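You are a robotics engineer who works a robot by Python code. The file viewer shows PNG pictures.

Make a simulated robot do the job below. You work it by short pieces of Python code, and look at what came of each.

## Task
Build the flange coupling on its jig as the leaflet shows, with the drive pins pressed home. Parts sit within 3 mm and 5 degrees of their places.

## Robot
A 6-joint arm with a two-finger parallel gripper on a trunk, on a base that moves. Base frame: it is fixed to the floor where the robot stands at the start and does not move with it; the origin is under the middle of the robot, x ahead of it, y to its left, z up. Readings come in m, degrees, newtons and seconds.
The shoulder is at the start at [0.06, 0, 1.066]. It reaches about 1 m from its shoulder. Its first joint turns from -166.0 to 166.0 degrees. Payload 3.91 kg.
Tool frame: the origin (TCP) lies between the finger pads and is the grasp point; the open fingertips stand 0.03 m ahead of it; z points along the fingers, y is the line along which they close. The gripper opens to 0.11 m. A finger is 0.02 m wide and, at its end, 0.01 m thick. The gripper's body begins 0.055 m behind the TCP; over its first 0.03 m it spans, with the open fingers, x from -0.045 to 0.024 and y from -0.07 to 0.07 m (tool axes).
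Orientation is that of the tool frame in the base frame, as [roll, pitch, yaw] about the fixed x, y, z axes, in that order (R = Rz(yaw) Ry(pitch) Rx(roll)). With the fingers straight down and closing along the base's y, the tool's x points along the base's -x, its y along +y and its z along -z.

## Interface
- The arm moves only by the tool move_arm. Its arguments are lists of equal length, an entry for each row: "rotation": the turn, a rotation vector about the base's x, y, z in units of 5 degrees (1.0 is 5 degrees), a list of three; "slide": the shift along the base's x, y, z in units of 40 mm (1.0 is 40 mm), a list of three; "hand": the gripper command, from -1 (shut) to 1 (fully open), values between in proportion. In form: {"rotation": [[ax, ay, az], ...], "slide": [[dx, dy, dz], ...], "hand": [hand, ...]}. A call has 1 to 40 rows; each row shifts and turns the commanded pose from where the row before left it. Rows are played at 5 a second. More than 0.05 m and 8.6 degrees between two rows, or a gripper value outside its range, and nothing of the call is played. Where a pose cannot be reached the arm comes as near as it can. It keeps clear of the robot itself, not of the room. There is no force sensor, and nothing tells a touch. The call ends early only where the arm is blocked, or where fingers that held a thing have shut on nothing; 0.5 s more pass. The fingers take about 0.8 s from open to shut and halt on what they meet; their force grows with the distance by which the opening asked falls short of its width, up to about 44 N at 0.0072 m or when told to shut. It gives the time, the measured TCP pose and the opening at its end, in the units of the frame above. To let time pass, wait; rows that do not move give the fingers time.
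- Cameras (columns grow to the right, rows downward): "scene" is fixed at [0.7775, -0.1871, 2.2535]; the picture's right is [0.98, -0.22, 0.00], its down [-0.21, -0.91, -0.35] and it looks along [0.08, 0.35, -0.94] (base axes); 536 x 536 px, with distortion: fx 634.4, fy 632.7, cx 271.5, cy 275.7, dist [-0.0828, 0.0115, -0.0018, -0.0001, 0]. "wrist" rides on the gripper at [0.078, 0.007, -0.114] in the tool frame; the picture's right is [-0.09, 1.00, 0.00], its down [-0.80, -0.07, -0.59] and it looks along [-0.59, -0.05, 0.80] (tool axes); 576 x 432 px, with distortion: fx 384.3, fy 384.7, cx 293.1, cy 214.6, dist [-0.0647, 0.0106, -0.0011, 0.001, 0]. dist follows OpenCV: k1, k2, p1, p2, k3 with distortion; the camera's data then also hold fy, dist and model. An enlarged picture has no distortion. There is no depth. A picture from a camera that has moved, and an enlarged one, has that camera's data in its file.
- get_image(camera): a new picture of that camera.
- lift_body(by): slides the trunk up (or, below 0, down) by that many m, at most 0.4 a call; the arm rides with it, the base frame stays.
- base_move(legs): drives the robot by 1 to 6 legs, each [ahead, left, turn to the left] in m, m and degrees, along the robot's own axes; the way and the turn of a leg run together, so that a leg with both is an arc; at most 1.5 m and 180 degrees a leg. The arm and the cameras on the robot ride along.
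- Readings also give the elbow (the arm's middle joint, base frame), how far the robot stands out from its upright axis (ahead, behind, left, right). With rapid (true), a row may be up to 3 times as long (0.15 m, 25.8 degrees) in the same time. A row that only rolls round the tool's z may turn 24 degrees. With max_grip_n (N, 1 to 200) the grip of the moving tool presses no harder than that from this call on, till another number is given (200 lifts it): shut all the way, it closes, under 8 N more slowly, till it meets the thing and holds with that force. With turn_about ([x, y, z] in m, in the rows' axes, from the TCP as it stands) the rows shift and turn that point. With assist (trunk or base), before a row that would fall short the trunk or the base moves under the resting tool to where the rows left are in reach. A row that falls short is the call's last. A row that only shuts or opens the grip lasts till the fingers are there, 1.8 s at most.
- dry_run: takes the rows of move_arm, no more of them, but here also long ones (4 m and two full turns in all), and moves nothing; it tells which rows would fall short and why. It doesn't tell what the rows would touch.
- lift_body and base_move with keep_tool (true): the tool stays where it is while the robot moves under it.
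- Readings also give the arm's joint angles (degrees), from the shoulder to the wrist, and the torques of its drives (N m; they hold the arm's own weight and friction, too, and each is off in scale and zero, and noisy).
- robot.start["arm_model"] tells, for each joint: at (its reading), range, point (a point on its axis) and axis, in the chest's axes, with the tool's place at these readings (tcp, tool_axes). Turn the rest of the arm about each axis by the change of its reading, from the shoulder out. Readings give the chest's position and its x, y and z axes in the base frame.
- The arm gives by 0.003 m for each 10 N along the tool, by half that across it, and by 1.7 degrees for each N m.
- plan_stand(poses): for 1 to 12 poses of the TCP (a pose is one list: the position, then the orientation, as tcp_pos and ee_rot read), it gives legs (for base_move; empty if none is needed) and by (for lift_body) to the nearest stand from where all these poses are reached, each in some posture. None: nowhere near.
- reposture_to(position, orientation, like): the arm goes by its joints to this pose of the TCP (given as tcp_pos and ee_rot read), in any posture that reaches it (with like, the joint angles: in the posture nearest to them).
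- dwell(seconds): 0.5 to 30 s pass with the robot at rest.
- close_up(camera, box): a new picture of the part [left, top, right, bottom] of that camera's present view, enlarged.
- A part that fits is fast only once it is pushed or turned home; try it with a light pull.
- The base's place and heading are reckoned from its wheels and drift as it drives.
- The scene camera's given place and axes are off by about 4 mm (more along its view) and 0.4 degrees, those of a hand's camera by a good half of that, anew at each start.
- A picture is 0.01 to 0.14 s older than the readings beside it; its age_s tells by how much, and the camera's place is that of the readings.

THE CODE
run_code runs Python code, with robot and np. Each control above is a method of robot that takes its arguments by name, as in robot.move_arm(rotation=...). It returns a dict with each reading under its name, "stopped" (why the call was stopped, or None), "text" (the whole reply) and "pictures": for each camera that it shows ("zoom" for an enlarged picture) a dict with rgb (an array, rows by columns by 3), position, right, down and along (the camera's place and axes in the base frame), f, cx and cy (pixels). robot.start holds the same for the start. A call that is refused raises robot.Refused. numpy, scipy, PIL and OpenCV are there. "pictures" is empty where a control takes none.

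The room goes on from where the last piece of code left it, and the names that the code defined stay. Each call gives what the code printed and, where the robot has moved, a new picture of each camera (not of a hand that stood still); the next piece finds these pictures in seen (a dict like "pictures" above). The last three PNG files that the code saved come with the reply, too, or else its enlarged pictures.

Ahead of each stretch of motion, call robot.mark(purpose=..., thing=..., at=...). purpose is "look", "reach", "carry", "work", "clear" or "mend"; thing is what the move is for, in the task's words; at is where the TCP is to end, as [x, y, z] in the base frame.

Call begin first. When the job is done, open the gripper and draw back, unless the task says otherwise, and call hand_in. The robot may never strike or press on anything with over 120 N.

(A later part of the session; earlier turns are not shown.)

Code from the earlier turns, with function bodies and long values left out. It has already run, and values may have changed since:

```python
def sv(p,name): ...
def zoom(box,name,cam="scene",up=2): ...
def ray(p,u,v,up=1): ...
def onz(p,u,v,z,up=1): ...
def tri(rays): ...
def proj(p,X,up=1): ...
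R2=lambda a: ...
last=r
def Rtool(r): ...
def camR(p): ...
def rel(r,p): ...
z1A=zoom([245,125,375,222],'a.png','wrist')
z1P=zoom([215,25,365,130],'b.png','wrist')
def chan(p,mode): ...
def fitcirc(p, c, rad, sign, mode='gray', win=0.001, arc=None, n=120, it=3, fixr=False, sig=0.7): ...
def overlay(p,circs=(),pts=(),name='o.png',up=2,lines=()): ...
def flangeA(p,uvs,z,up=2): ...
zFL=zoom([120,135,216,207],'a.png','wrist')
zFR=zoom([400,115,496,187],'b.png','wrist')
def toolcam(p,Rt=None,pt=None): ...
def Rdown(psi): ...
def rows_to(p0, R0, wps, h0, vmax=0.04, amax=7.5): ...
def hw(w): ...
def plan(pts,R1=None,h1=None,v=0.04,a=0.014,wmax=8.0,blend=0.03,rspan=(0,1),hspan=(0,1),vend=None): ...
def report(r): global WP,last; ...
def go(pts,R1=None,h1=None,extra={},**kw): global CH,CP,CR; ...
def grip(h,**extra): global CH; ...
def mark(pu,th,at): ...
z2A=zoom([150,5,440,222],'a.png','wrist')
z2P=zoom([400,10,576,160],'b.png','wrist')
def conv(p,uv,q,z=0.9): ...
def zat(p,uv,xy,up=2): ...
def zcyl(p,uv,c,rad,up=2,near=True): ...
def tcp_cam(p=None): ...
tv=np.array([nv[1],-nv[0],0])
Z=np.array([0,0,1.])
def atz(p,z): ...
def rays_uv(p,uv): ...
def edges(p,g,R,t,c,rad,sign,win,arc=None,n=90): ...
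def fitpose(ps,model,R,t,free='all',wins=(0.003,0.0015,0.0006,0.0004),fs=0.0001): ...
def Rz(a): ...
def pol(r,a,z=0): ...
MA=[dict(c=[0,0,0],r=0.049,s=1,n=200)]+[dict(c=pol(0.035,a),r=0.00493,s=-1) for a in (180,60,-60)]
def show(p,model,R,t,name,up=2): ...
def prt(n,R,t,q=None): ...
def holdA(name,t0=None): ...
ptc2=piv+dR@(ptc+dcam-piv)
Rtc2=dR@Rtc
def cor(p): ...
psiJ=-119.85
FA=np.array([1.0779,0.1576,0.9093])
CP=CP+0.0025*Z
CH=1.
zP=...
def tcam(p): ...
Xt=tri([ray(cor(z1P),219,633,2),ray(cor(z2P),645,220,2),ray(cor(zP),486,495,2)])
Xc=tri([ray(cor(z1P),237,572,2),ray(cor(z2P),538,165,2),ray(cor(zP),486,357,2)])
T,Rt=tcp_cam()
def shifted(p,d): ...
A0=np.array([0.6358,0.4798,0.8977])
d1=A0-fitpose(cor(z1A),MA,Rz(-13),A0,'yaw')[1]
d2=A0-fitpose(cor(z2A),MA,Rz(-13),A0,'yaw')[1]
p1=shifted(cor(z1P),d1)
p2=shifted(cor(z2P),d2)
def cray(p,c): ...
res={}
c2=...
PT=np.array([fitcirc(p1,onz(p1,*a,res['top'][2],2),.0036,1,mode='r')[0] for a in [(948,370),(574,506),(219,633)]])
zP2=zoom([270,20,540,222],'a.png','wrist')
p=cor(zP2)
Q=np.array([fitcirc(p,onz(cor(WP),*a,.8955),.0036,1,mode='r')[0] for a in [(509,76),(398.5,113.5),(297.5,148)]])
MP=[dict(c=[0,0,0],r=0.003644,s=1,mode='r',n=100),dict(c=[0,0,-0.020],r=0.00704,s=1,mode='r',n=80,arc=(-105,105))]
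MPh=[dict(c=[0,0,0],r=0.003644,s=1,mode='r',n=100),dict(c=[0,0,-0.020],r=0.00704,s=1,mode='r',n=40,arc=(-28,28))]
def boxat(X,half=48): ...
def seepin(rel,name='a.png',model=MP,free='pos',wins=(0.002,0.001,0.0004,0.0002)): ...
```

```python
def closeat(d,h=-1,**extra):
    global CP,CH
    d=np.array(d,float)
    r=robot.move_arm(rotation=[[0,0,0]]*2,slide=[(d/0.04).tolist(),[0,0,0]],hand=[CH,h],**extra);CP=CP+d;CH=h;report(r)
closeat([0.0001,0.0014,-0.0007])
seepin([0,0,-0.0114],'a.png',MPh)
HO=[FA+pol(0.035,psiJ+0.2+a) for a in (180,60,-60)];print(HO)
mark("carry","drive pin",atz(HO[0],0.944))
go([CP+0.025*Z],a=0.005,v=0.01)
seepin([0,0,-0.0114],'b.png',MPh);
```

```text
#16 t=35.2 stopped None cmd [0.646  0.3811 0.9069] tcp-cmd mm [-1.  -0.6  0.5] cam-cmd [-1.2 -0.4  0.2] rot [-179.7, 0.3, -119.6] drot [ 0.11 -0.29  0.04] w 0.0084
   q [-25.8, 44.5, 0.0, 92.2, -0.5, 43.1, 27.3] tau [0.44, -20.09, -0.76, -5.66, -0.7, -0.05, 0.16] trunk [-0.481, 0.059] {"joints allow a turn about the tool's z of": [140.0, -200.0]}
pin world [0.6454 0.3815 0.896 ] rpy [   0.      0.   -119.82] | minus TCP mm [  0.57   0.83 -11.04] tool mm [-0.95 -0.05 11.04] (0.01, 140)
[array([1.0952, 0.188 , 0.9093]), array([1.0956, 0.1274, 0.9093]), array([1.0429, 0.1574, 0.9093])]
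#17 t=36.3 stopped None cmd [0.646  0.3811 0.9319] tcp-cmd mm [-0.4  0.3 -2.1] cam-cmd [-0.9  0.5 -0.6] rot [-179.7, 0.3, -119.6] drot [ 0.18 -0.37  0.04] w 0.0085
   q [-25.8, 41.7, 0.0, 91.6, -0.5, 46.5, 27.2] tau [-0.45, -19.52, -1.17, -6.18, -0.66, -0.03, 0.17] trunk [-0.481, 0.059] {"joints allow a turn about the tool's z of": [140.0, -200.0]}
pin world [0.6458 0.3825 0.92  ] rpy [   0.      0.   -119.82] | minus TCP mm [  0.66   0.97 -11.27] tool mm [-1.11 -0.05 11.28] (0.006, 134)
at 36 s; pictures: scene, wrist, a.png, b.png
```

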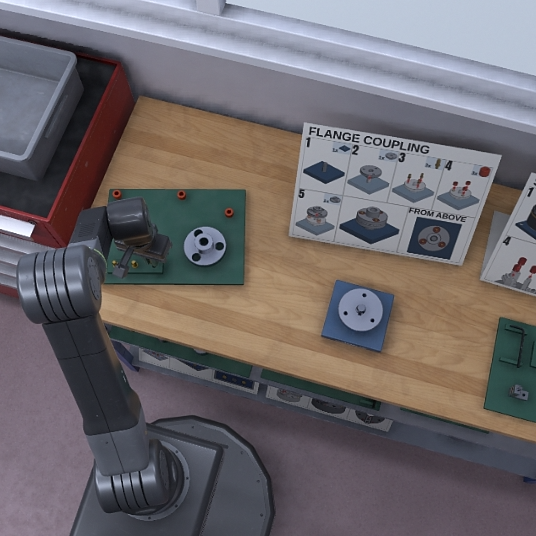

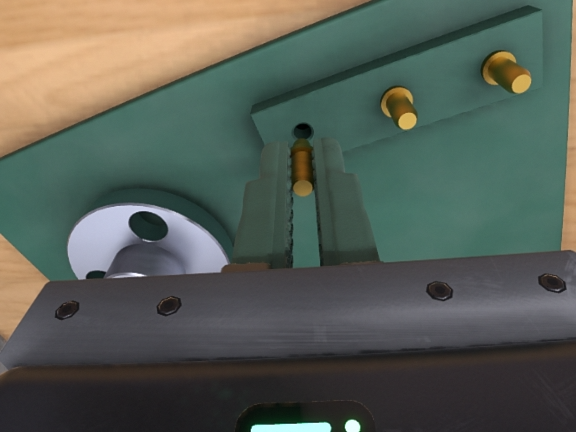

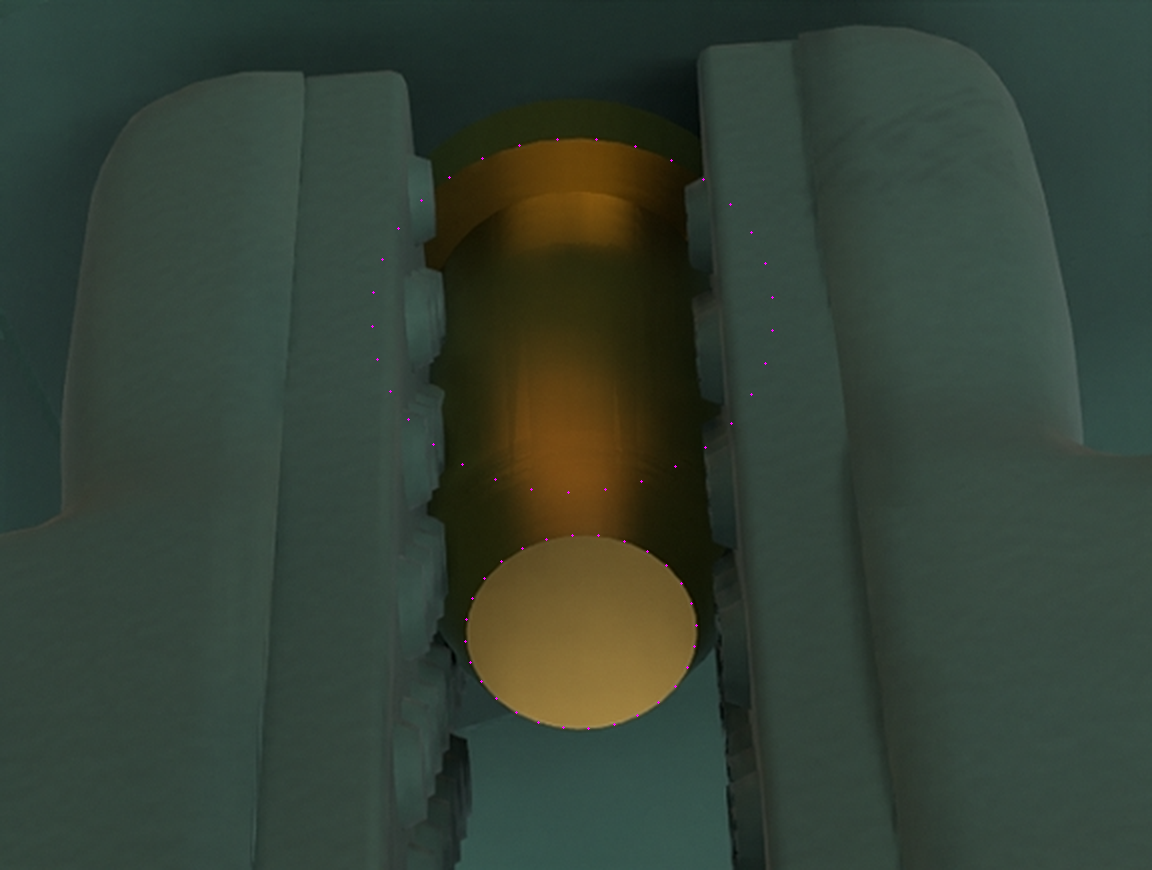

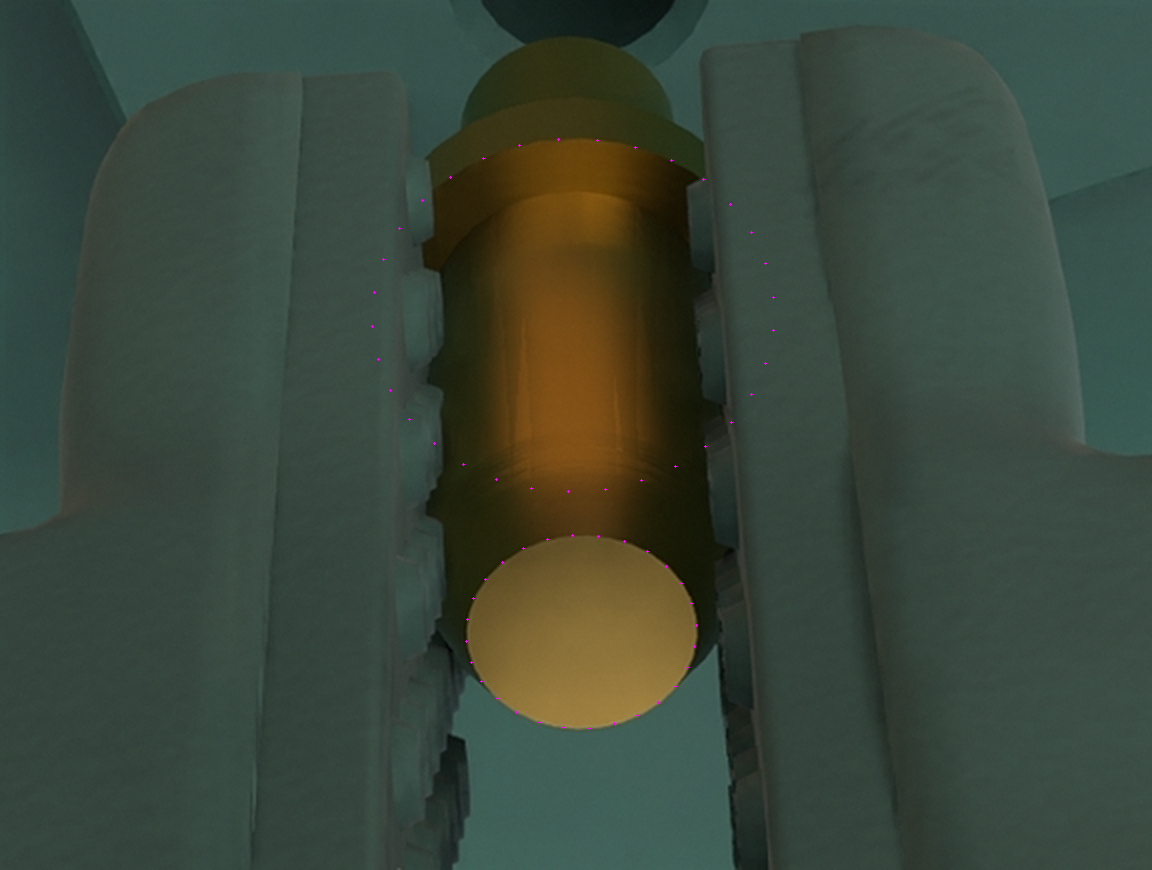

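```python
Rp,tp,p=seepin([0,0,-0.0114],'b.png',MPh)
print([ (r_,(zcyl(cor(p),(566,38),tp,r_)-tp)[2]) for r_ in (0.0025,0.003,0.0035,0.004)],(zcyl(cor(p),(568,97),tp,0.007)-tp)[2])
def fullA(name='a.png',free='yaw'):
    T,Rt=tcp_cam();uv=proj(cor(WP),np.array([FA+pol(0.056,a) for a in range(0,360,15)]))
    lo=np.maximum(uv.min(0),0);hi=np.minimum(uv.max(0),[576,432]);p=zoom([float(x) for x in (*lo,*hi)],name,'wrist')
    t0=FA+T-(CP+np.array(last['tcp_pos'])+T)/3
    R,t,q=fitpose(cor(p),MA,Rz(psiJ+.2),t0,'xy',wins=(0.003,0.0015))
    R,t,q=fitpose(cor(p),MA,R,t,free,wins=(0.001,0.0005,0.0003));prt('A',R,t,q);show(cor(p),MA,R,t,name);return R,t,p
off=Rdown(psiJ)@np.array([-0.001,0,0])
h=HO[1]-off
mark("carry","drive pin",atz(h,0.944))
go([atz(CP+0.01*tv,0.985),atz(h,0.985),atz(h,0.961)],blend=0.03,a=0.008,v=0.035)
if last['stopped'] is None:
    RA,tA,pA=fullA('a.png');Rp,tp,p=seepin([0.0006,0.0009,-0.0112],'b.png',MPh)
```

```text
pin world [0.6458 0.3825 0.92  ] rpy [   0.      0.   -119.82] | minus TCP mm [  0.67   0.98 -11.29] tool mm [-1.12 -0.05 11.3 ] (0.006, 134)
[(0.0025, np.float64(-0.0370493095635569)), (0.003, np.float64(-0.036023234048946806)), (0.0035, np.float64(-0.0349971674998385)), (0.004, np.float64(-0.03397110655404656))] -0.02322150250277155
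#18 t=41.6 stopped None cmd [1.0951 0.1265 0.961 ] tcp-cmd mm [ 0.1  0.5 -0.4] cam-cmd [-0.2 -0.3  1.7] rot [-179.9, 0.2, -119.7] drot [ 0.07 -0.16  0.11] w 0.0085
   q [32.7, 48.3, 0.0, 71.4, 0.0, 60.0, -31.6] tau [0.1, -23.02, -0.93, -7.59, -0.86, 0.02, 0.2] trunk [-0.481, 0.059] {"joints allow a turn about the tool's z of": [200.0, -140.0]}
A world [1.0788 0.1573 0.9108] rpy [   0.      0.   -119.51] | minus TCP mm [-16.09  31.1  -51.92] tool mm [-18.9   29.49  51.91] (0.027, 241)
pin world [1.0962 0.1283 0.9493] rpy [   0.      0.   -119.74] | minus TCP mm [  1.31   2.08 -13.39] tool mm [-2.42 -0.08 13.39] (0.043, 97)
at 42 s; pictures: scene, wrist, a.png, b.png
```

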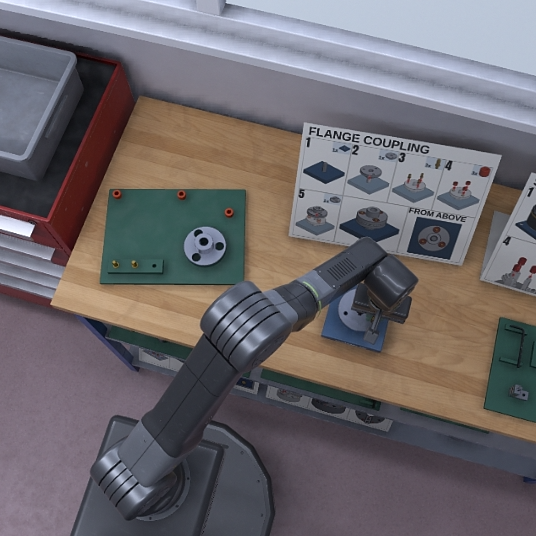

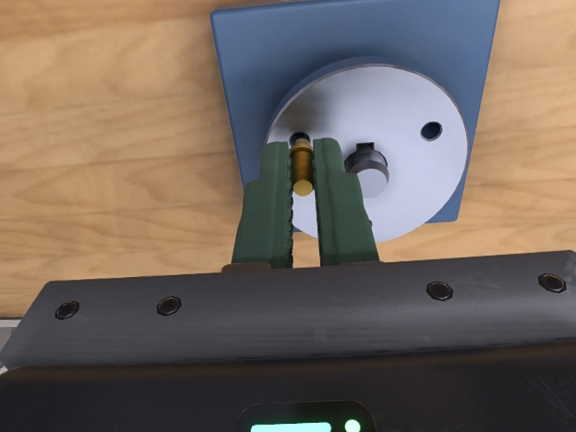

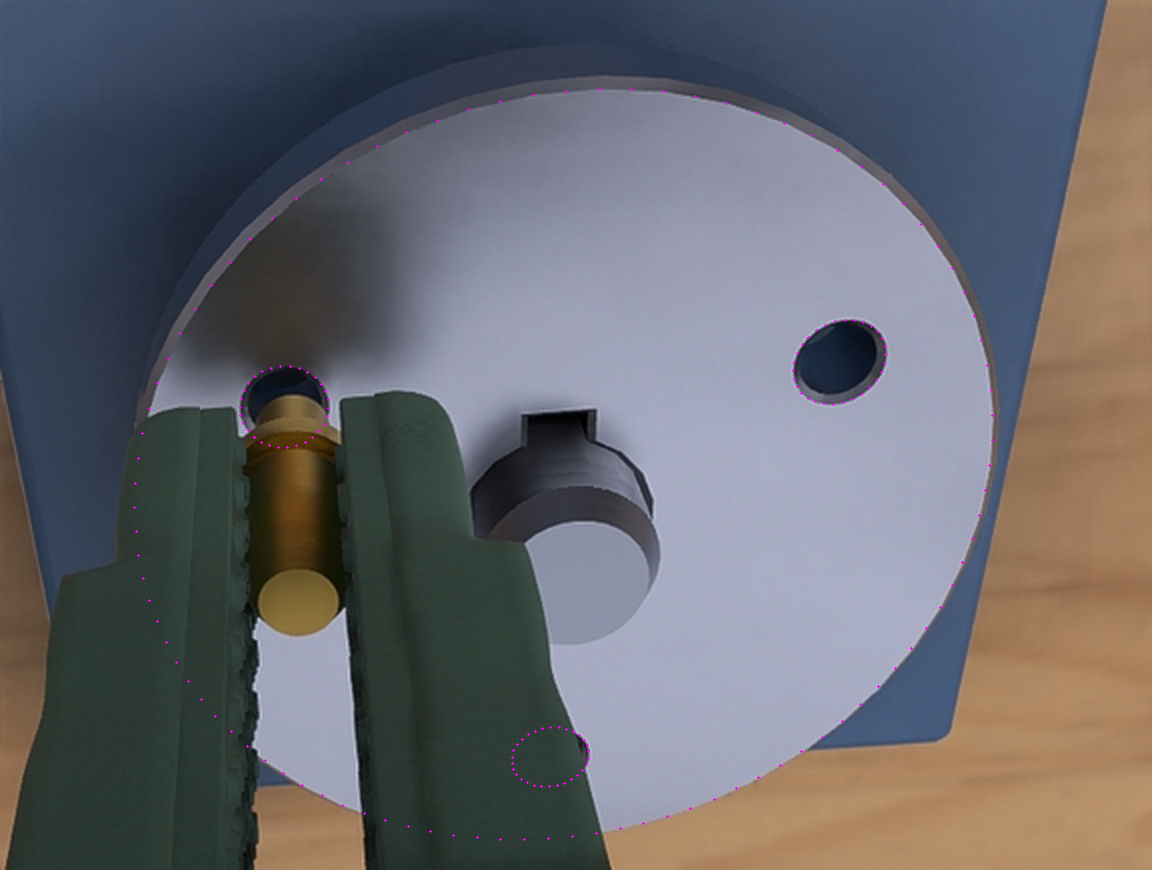

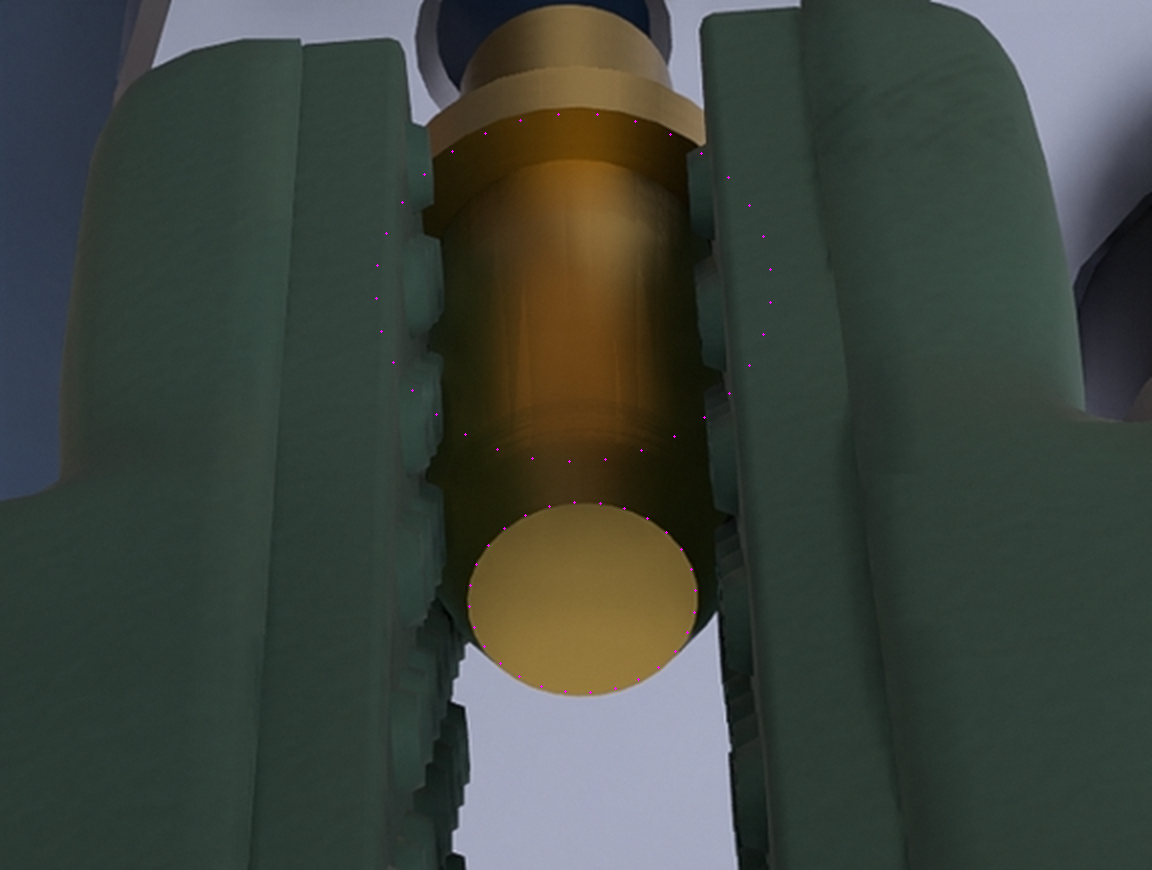

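```python
pin_t=np.array([-0.001,-0.00005,0.01115])
def pinerr(RA,tA,a):
    T,Rt=tcp_cam();hole=tA+RA@pol(0.035,a);tip=T+Rt@(pin_t+[0,0,0.035]);e=hole-tip
    print('hole - tip mm',np.round(e*1e3,2),' collar gap mm',round((0.012-e[2])*1e3,2));return e
e=pinerr(RA,tA,60)
go([CP+[e[0],e[1],-0.003],CP+[e[0],e[1],e[2]-0.004]],blend=0.002,a=0.003,v=0.003)
RA,tA,pA=fullA('a.png');e=pinerr(RA,tA,60);zoom([254,120,350,192],'b.png','wrist');
```

```text
hole - tip mm [ 1.01  0.04 -5.77]  collar gap mm 17.77
#19 t=42.6 stopped None cmd [1.0961 0.1266 0.9512] tcp-cmd mm [0.9 1.2 2.9] cam-cmd [0.9 0.  4. ] rot [-179.8, 0.2, -119.7] drot [ 0.03 -0.14  0.06] w 0.0085
   q [32.7, 49.2, 0.0, 71.4, -0.1, 59.1, -31.6] tau [-1.7, -22.07, -1.01, -6.69, -0.34, -0.11, 0.15] trunk [-0.481, 0.059] {"joints allow a turn about the tool's z of": [200.0, -140.0]}
A world [1.0791 0.1569 0.9117] rpy [   0.      0.   -118.27] | minus TCP mm [-17.91  30.33 -43.59] tool mm [-17.35  30.7   43.56] (0.031, 248)
hole - tip mm [-0.16 -0.3   2.56]  collar gap mm 9.44
at 43 s; pictures: scene, wrist, a.png, b.png
```

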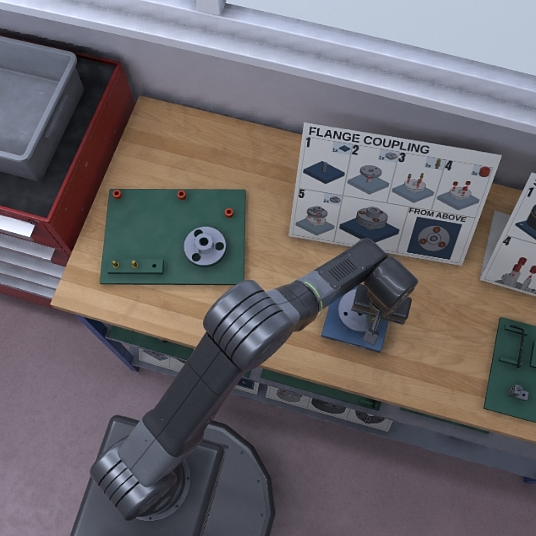

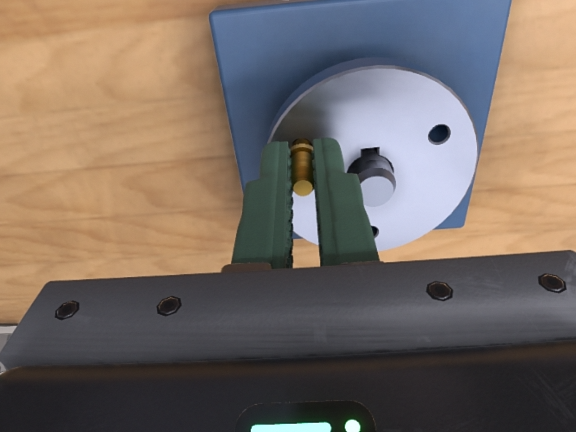

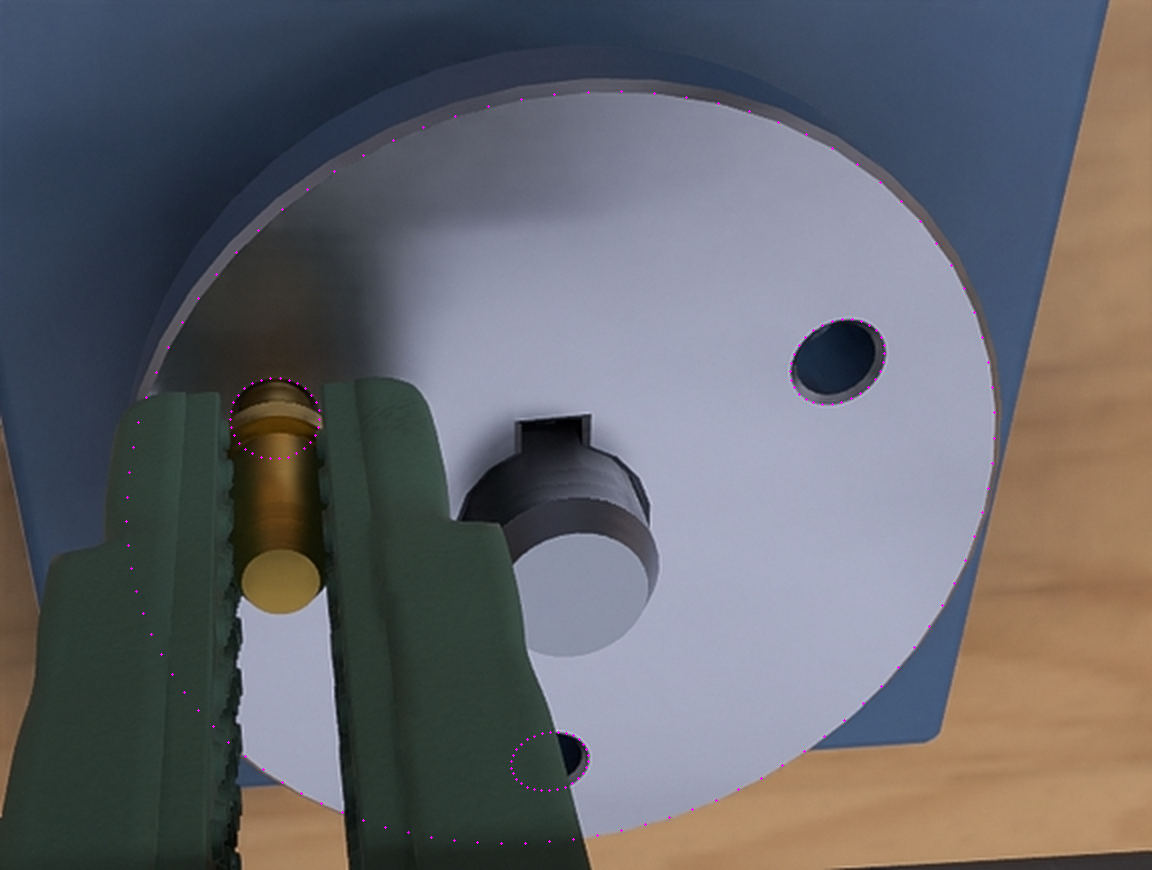

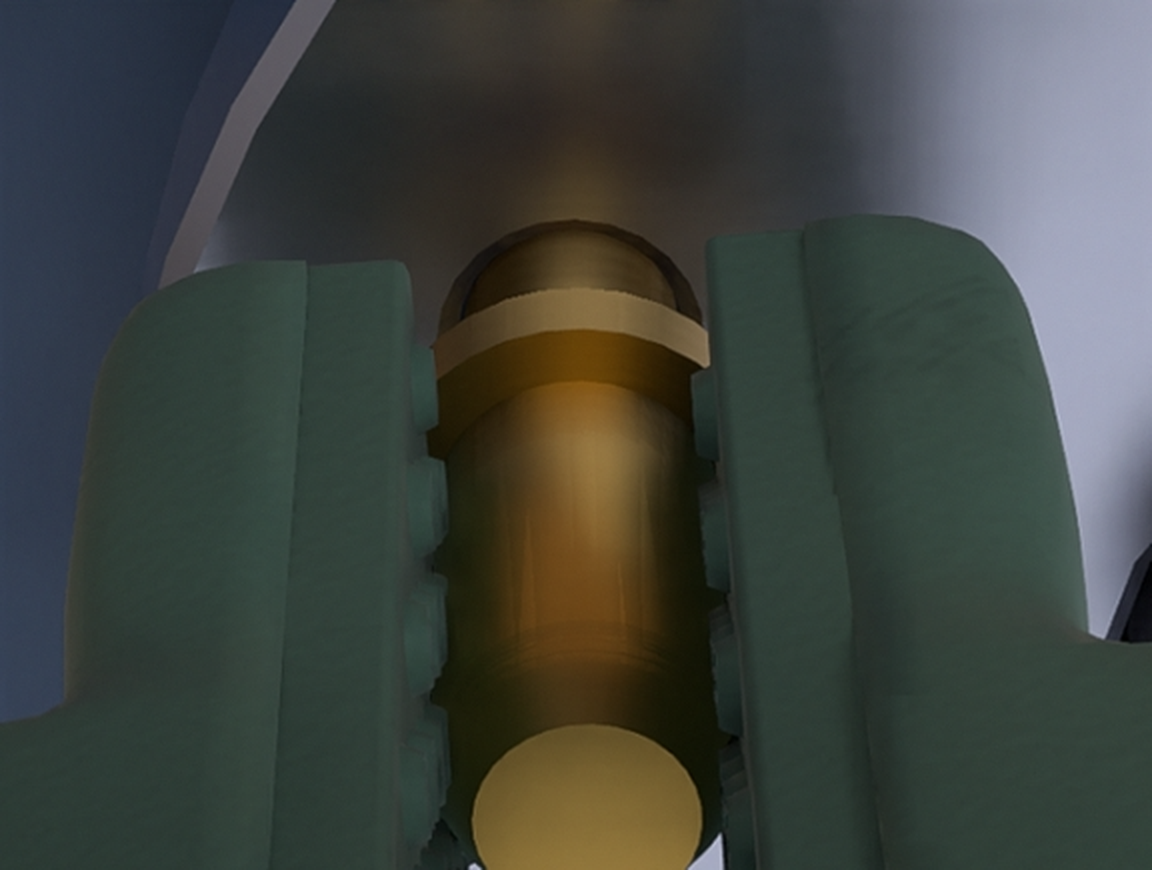

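```python
RA,tA,pA=fullA('a.png','all');e=pinerr(RA,tA,60)
Rs,ts,q=fitpose(cor(pA),[dict(c=[0,0,0],r=0.008,s=0,n=120,arc=(-200,40))],Rz(psiJ),tA+Z*0.014,'pos',wins=(0.001,0.0005,0.0003));prt('shaft',Rs,ts,q)
T,Rt=tcp_cam();print(Rt.T@e)
zoom([278,126,326,162],'b.png','wrist');zoom([315,270,404,359],'c.png');
```

```text
A world [1.0791 0.1569 0.9117] rpy [  -0.01   -0.06 -118.25] | minus TCP mm [-17.91  30.3  -43.54] tool mm [-17.33  30.68  43.51] (0.031, 249)
hole - tip mm [-0.15 -0.33  2.63]  collar gap mm 9.37
shaft world [1.079  0.1569 0.9258] rpy [   0.      0.   -119.85] | minus TCP mm [-18.02  30.29 -29.42] tool mm [-17.29  30.75  29.39] (0.013, 117)
[ 0.0004 -0.     -0.0026]
at 43 s; pictures: a.png, b.png, c.png
```

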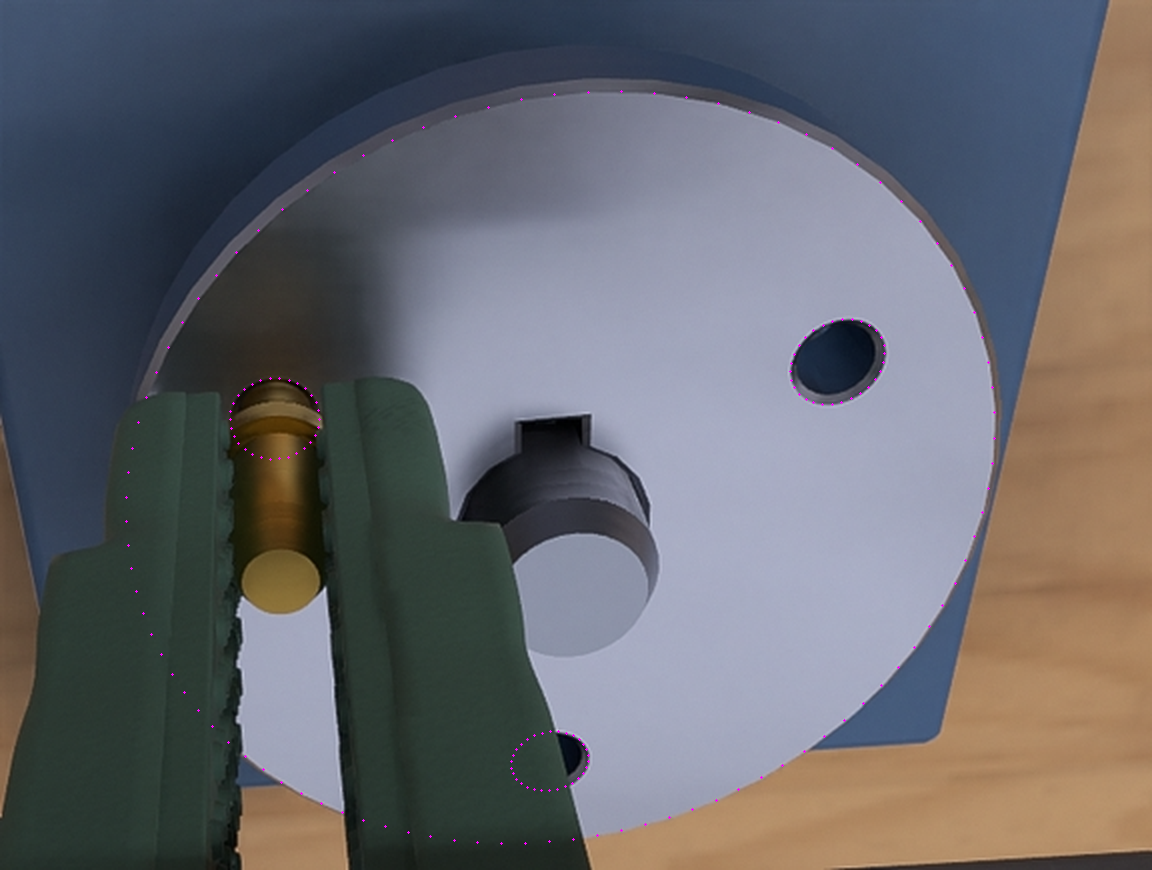

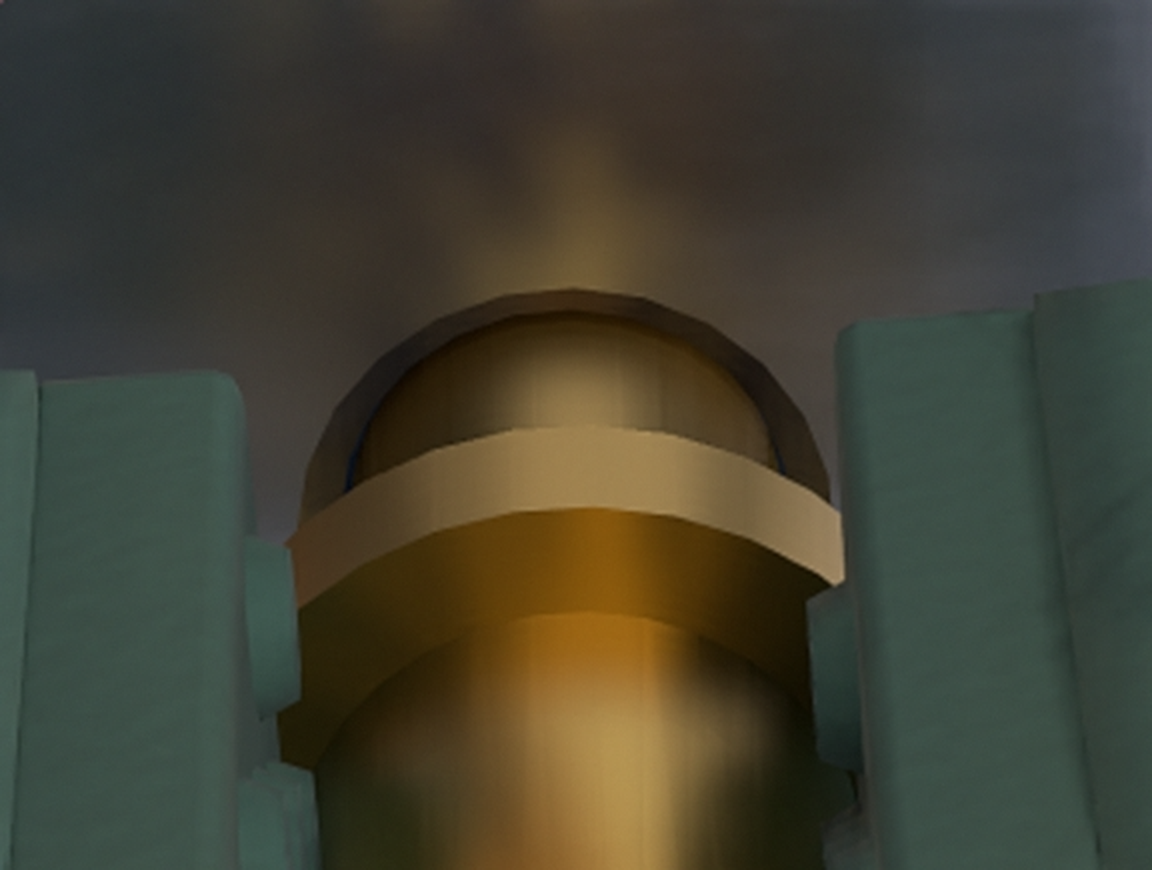

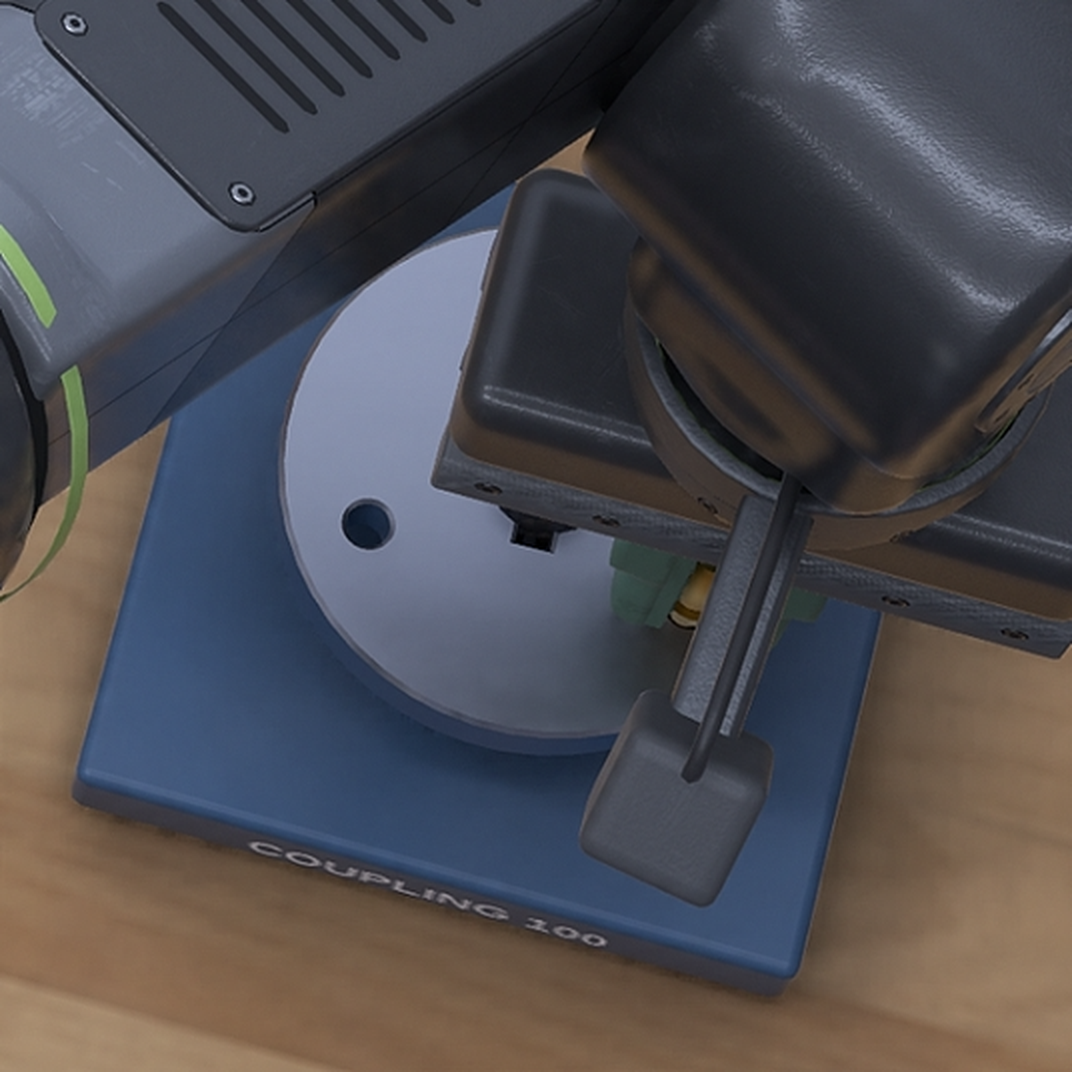

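```python
mark("work","drive pin",atz(CP,0.9435))
go([CP+[-0.0006,-0.0004,-0.001],CP+[-0.0006,-0.0004,-0.008]],blend=0.001,a=0.002,v=0.002)
RA,tA,pA=fullA('a.png','all');e=pinerr(RA,tA,60);zoom([254,120,350,192],'b.png','wrist');
```

```text
#20 t=43.9 stopped None cmd [1.0955 0.1262 0.9432] tcp-cmd mm [1.2 0.5 3.1] cam-cmd [ 0.9 -0.4  4.8] rot [-179.9, 0.1, -119.7] drot [ 0.01 -0.16  0.06] w 0.0085
   q [32.8, 49.7, 0.0, 71.4, -0.1, 58.6, -31.6] tau [-0.53, -17.5, -1.06, -5.53, -0.22, -0.41, 0.28] trunk [-0.481, 0.059] {"joints allow a turn about the tool's z of": [200.0, -140.0]}
A world [1.0789 0.1562 0.9101] rpy [  -0.27    0.01 -119.08] | minus TCP mm [-17.41  30.51 -37.93] tool mm [-17.77  30.36  37.88] (0.027, 215)
hole - tip mm [-0.11 -0.36  8.08]  collar gap mm 3.92
at 44 s; pictures: scene, wrist, a.png, b.png
```

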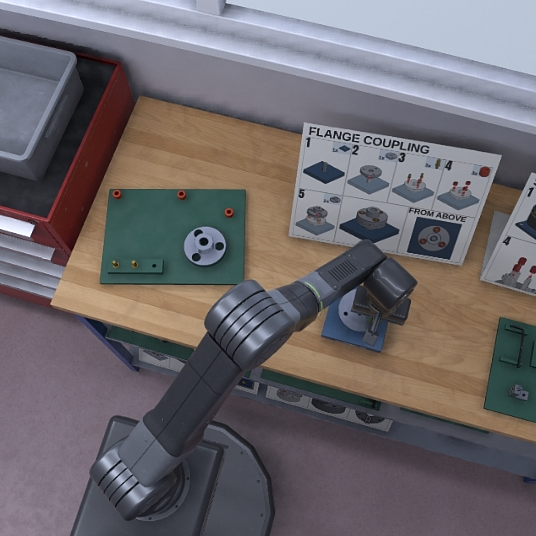

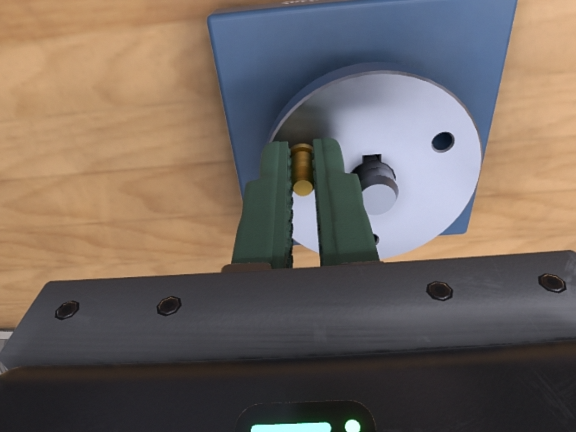

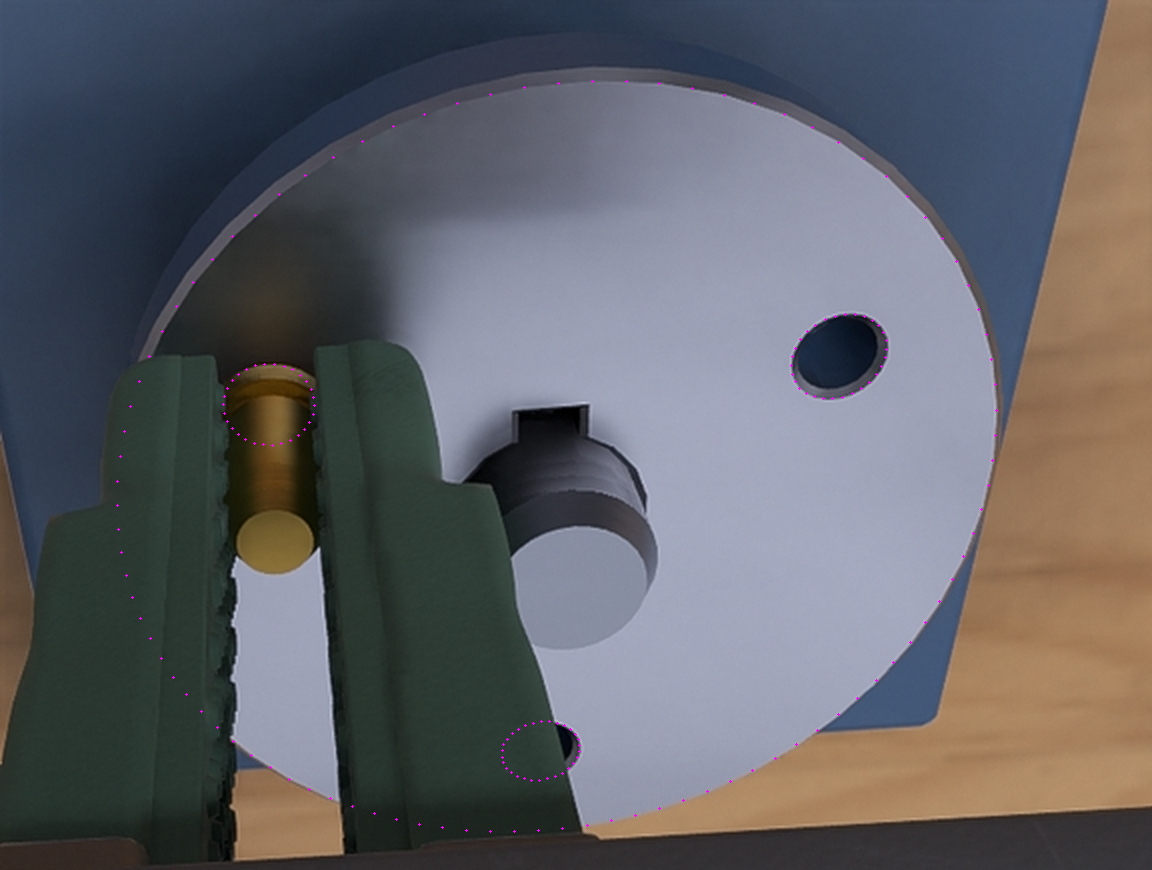

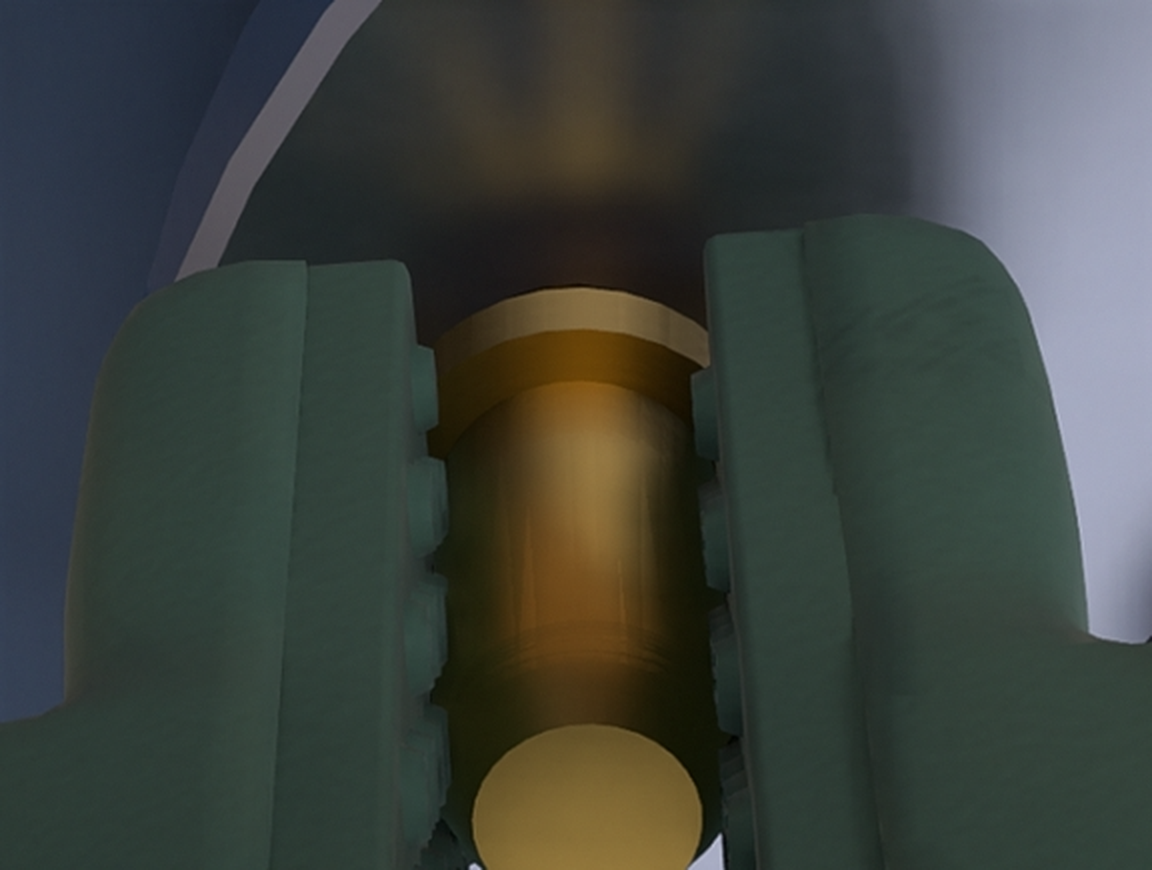

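```python
go([CP+[-0.0002,0,-0.009]],a=0.002,v=0.0025)
RA,tA,pA=fullA('a.png','all');e=pinerr(RA,tA,60);zoom([254,120,350,192],'b.png','wrist');
```

```text
#21 t=45.0 stopped None cmd [1.0953 0.1262 0.9342] tcp-cmd mm [ 1.7 -0.8  8.9] cam-cmd [0.6 0.4 9.2] rot [-179.8, 0.4, -119.6] drot [ 0.26 -0.33  0.08] w 0.0085
   q [32.8, 50.1, 0.0, 71.6, 0.1, 57.8, -31.9] tau [0.37, -11.47, -1.04, -1.6, 0.24, -0.4, 0.18] trunk [-0.481, 0.059] {"joints allow a turn about the tool's z of": [200.0, -140.0]}
A world [1.0786 0.156  0.9105] rpy [  -1.14    0.53 -120.04] | minus TCP mm [-17.25  29.46 -32.97] tool mm [-16.79  29.69  33.01] (0.053, 192)
hole - tip mm [-0.57 -1.91 12.4 ]  collar gap mm -0.4
at 45 s; pictures: scene, wrist, a.png, b.png
```

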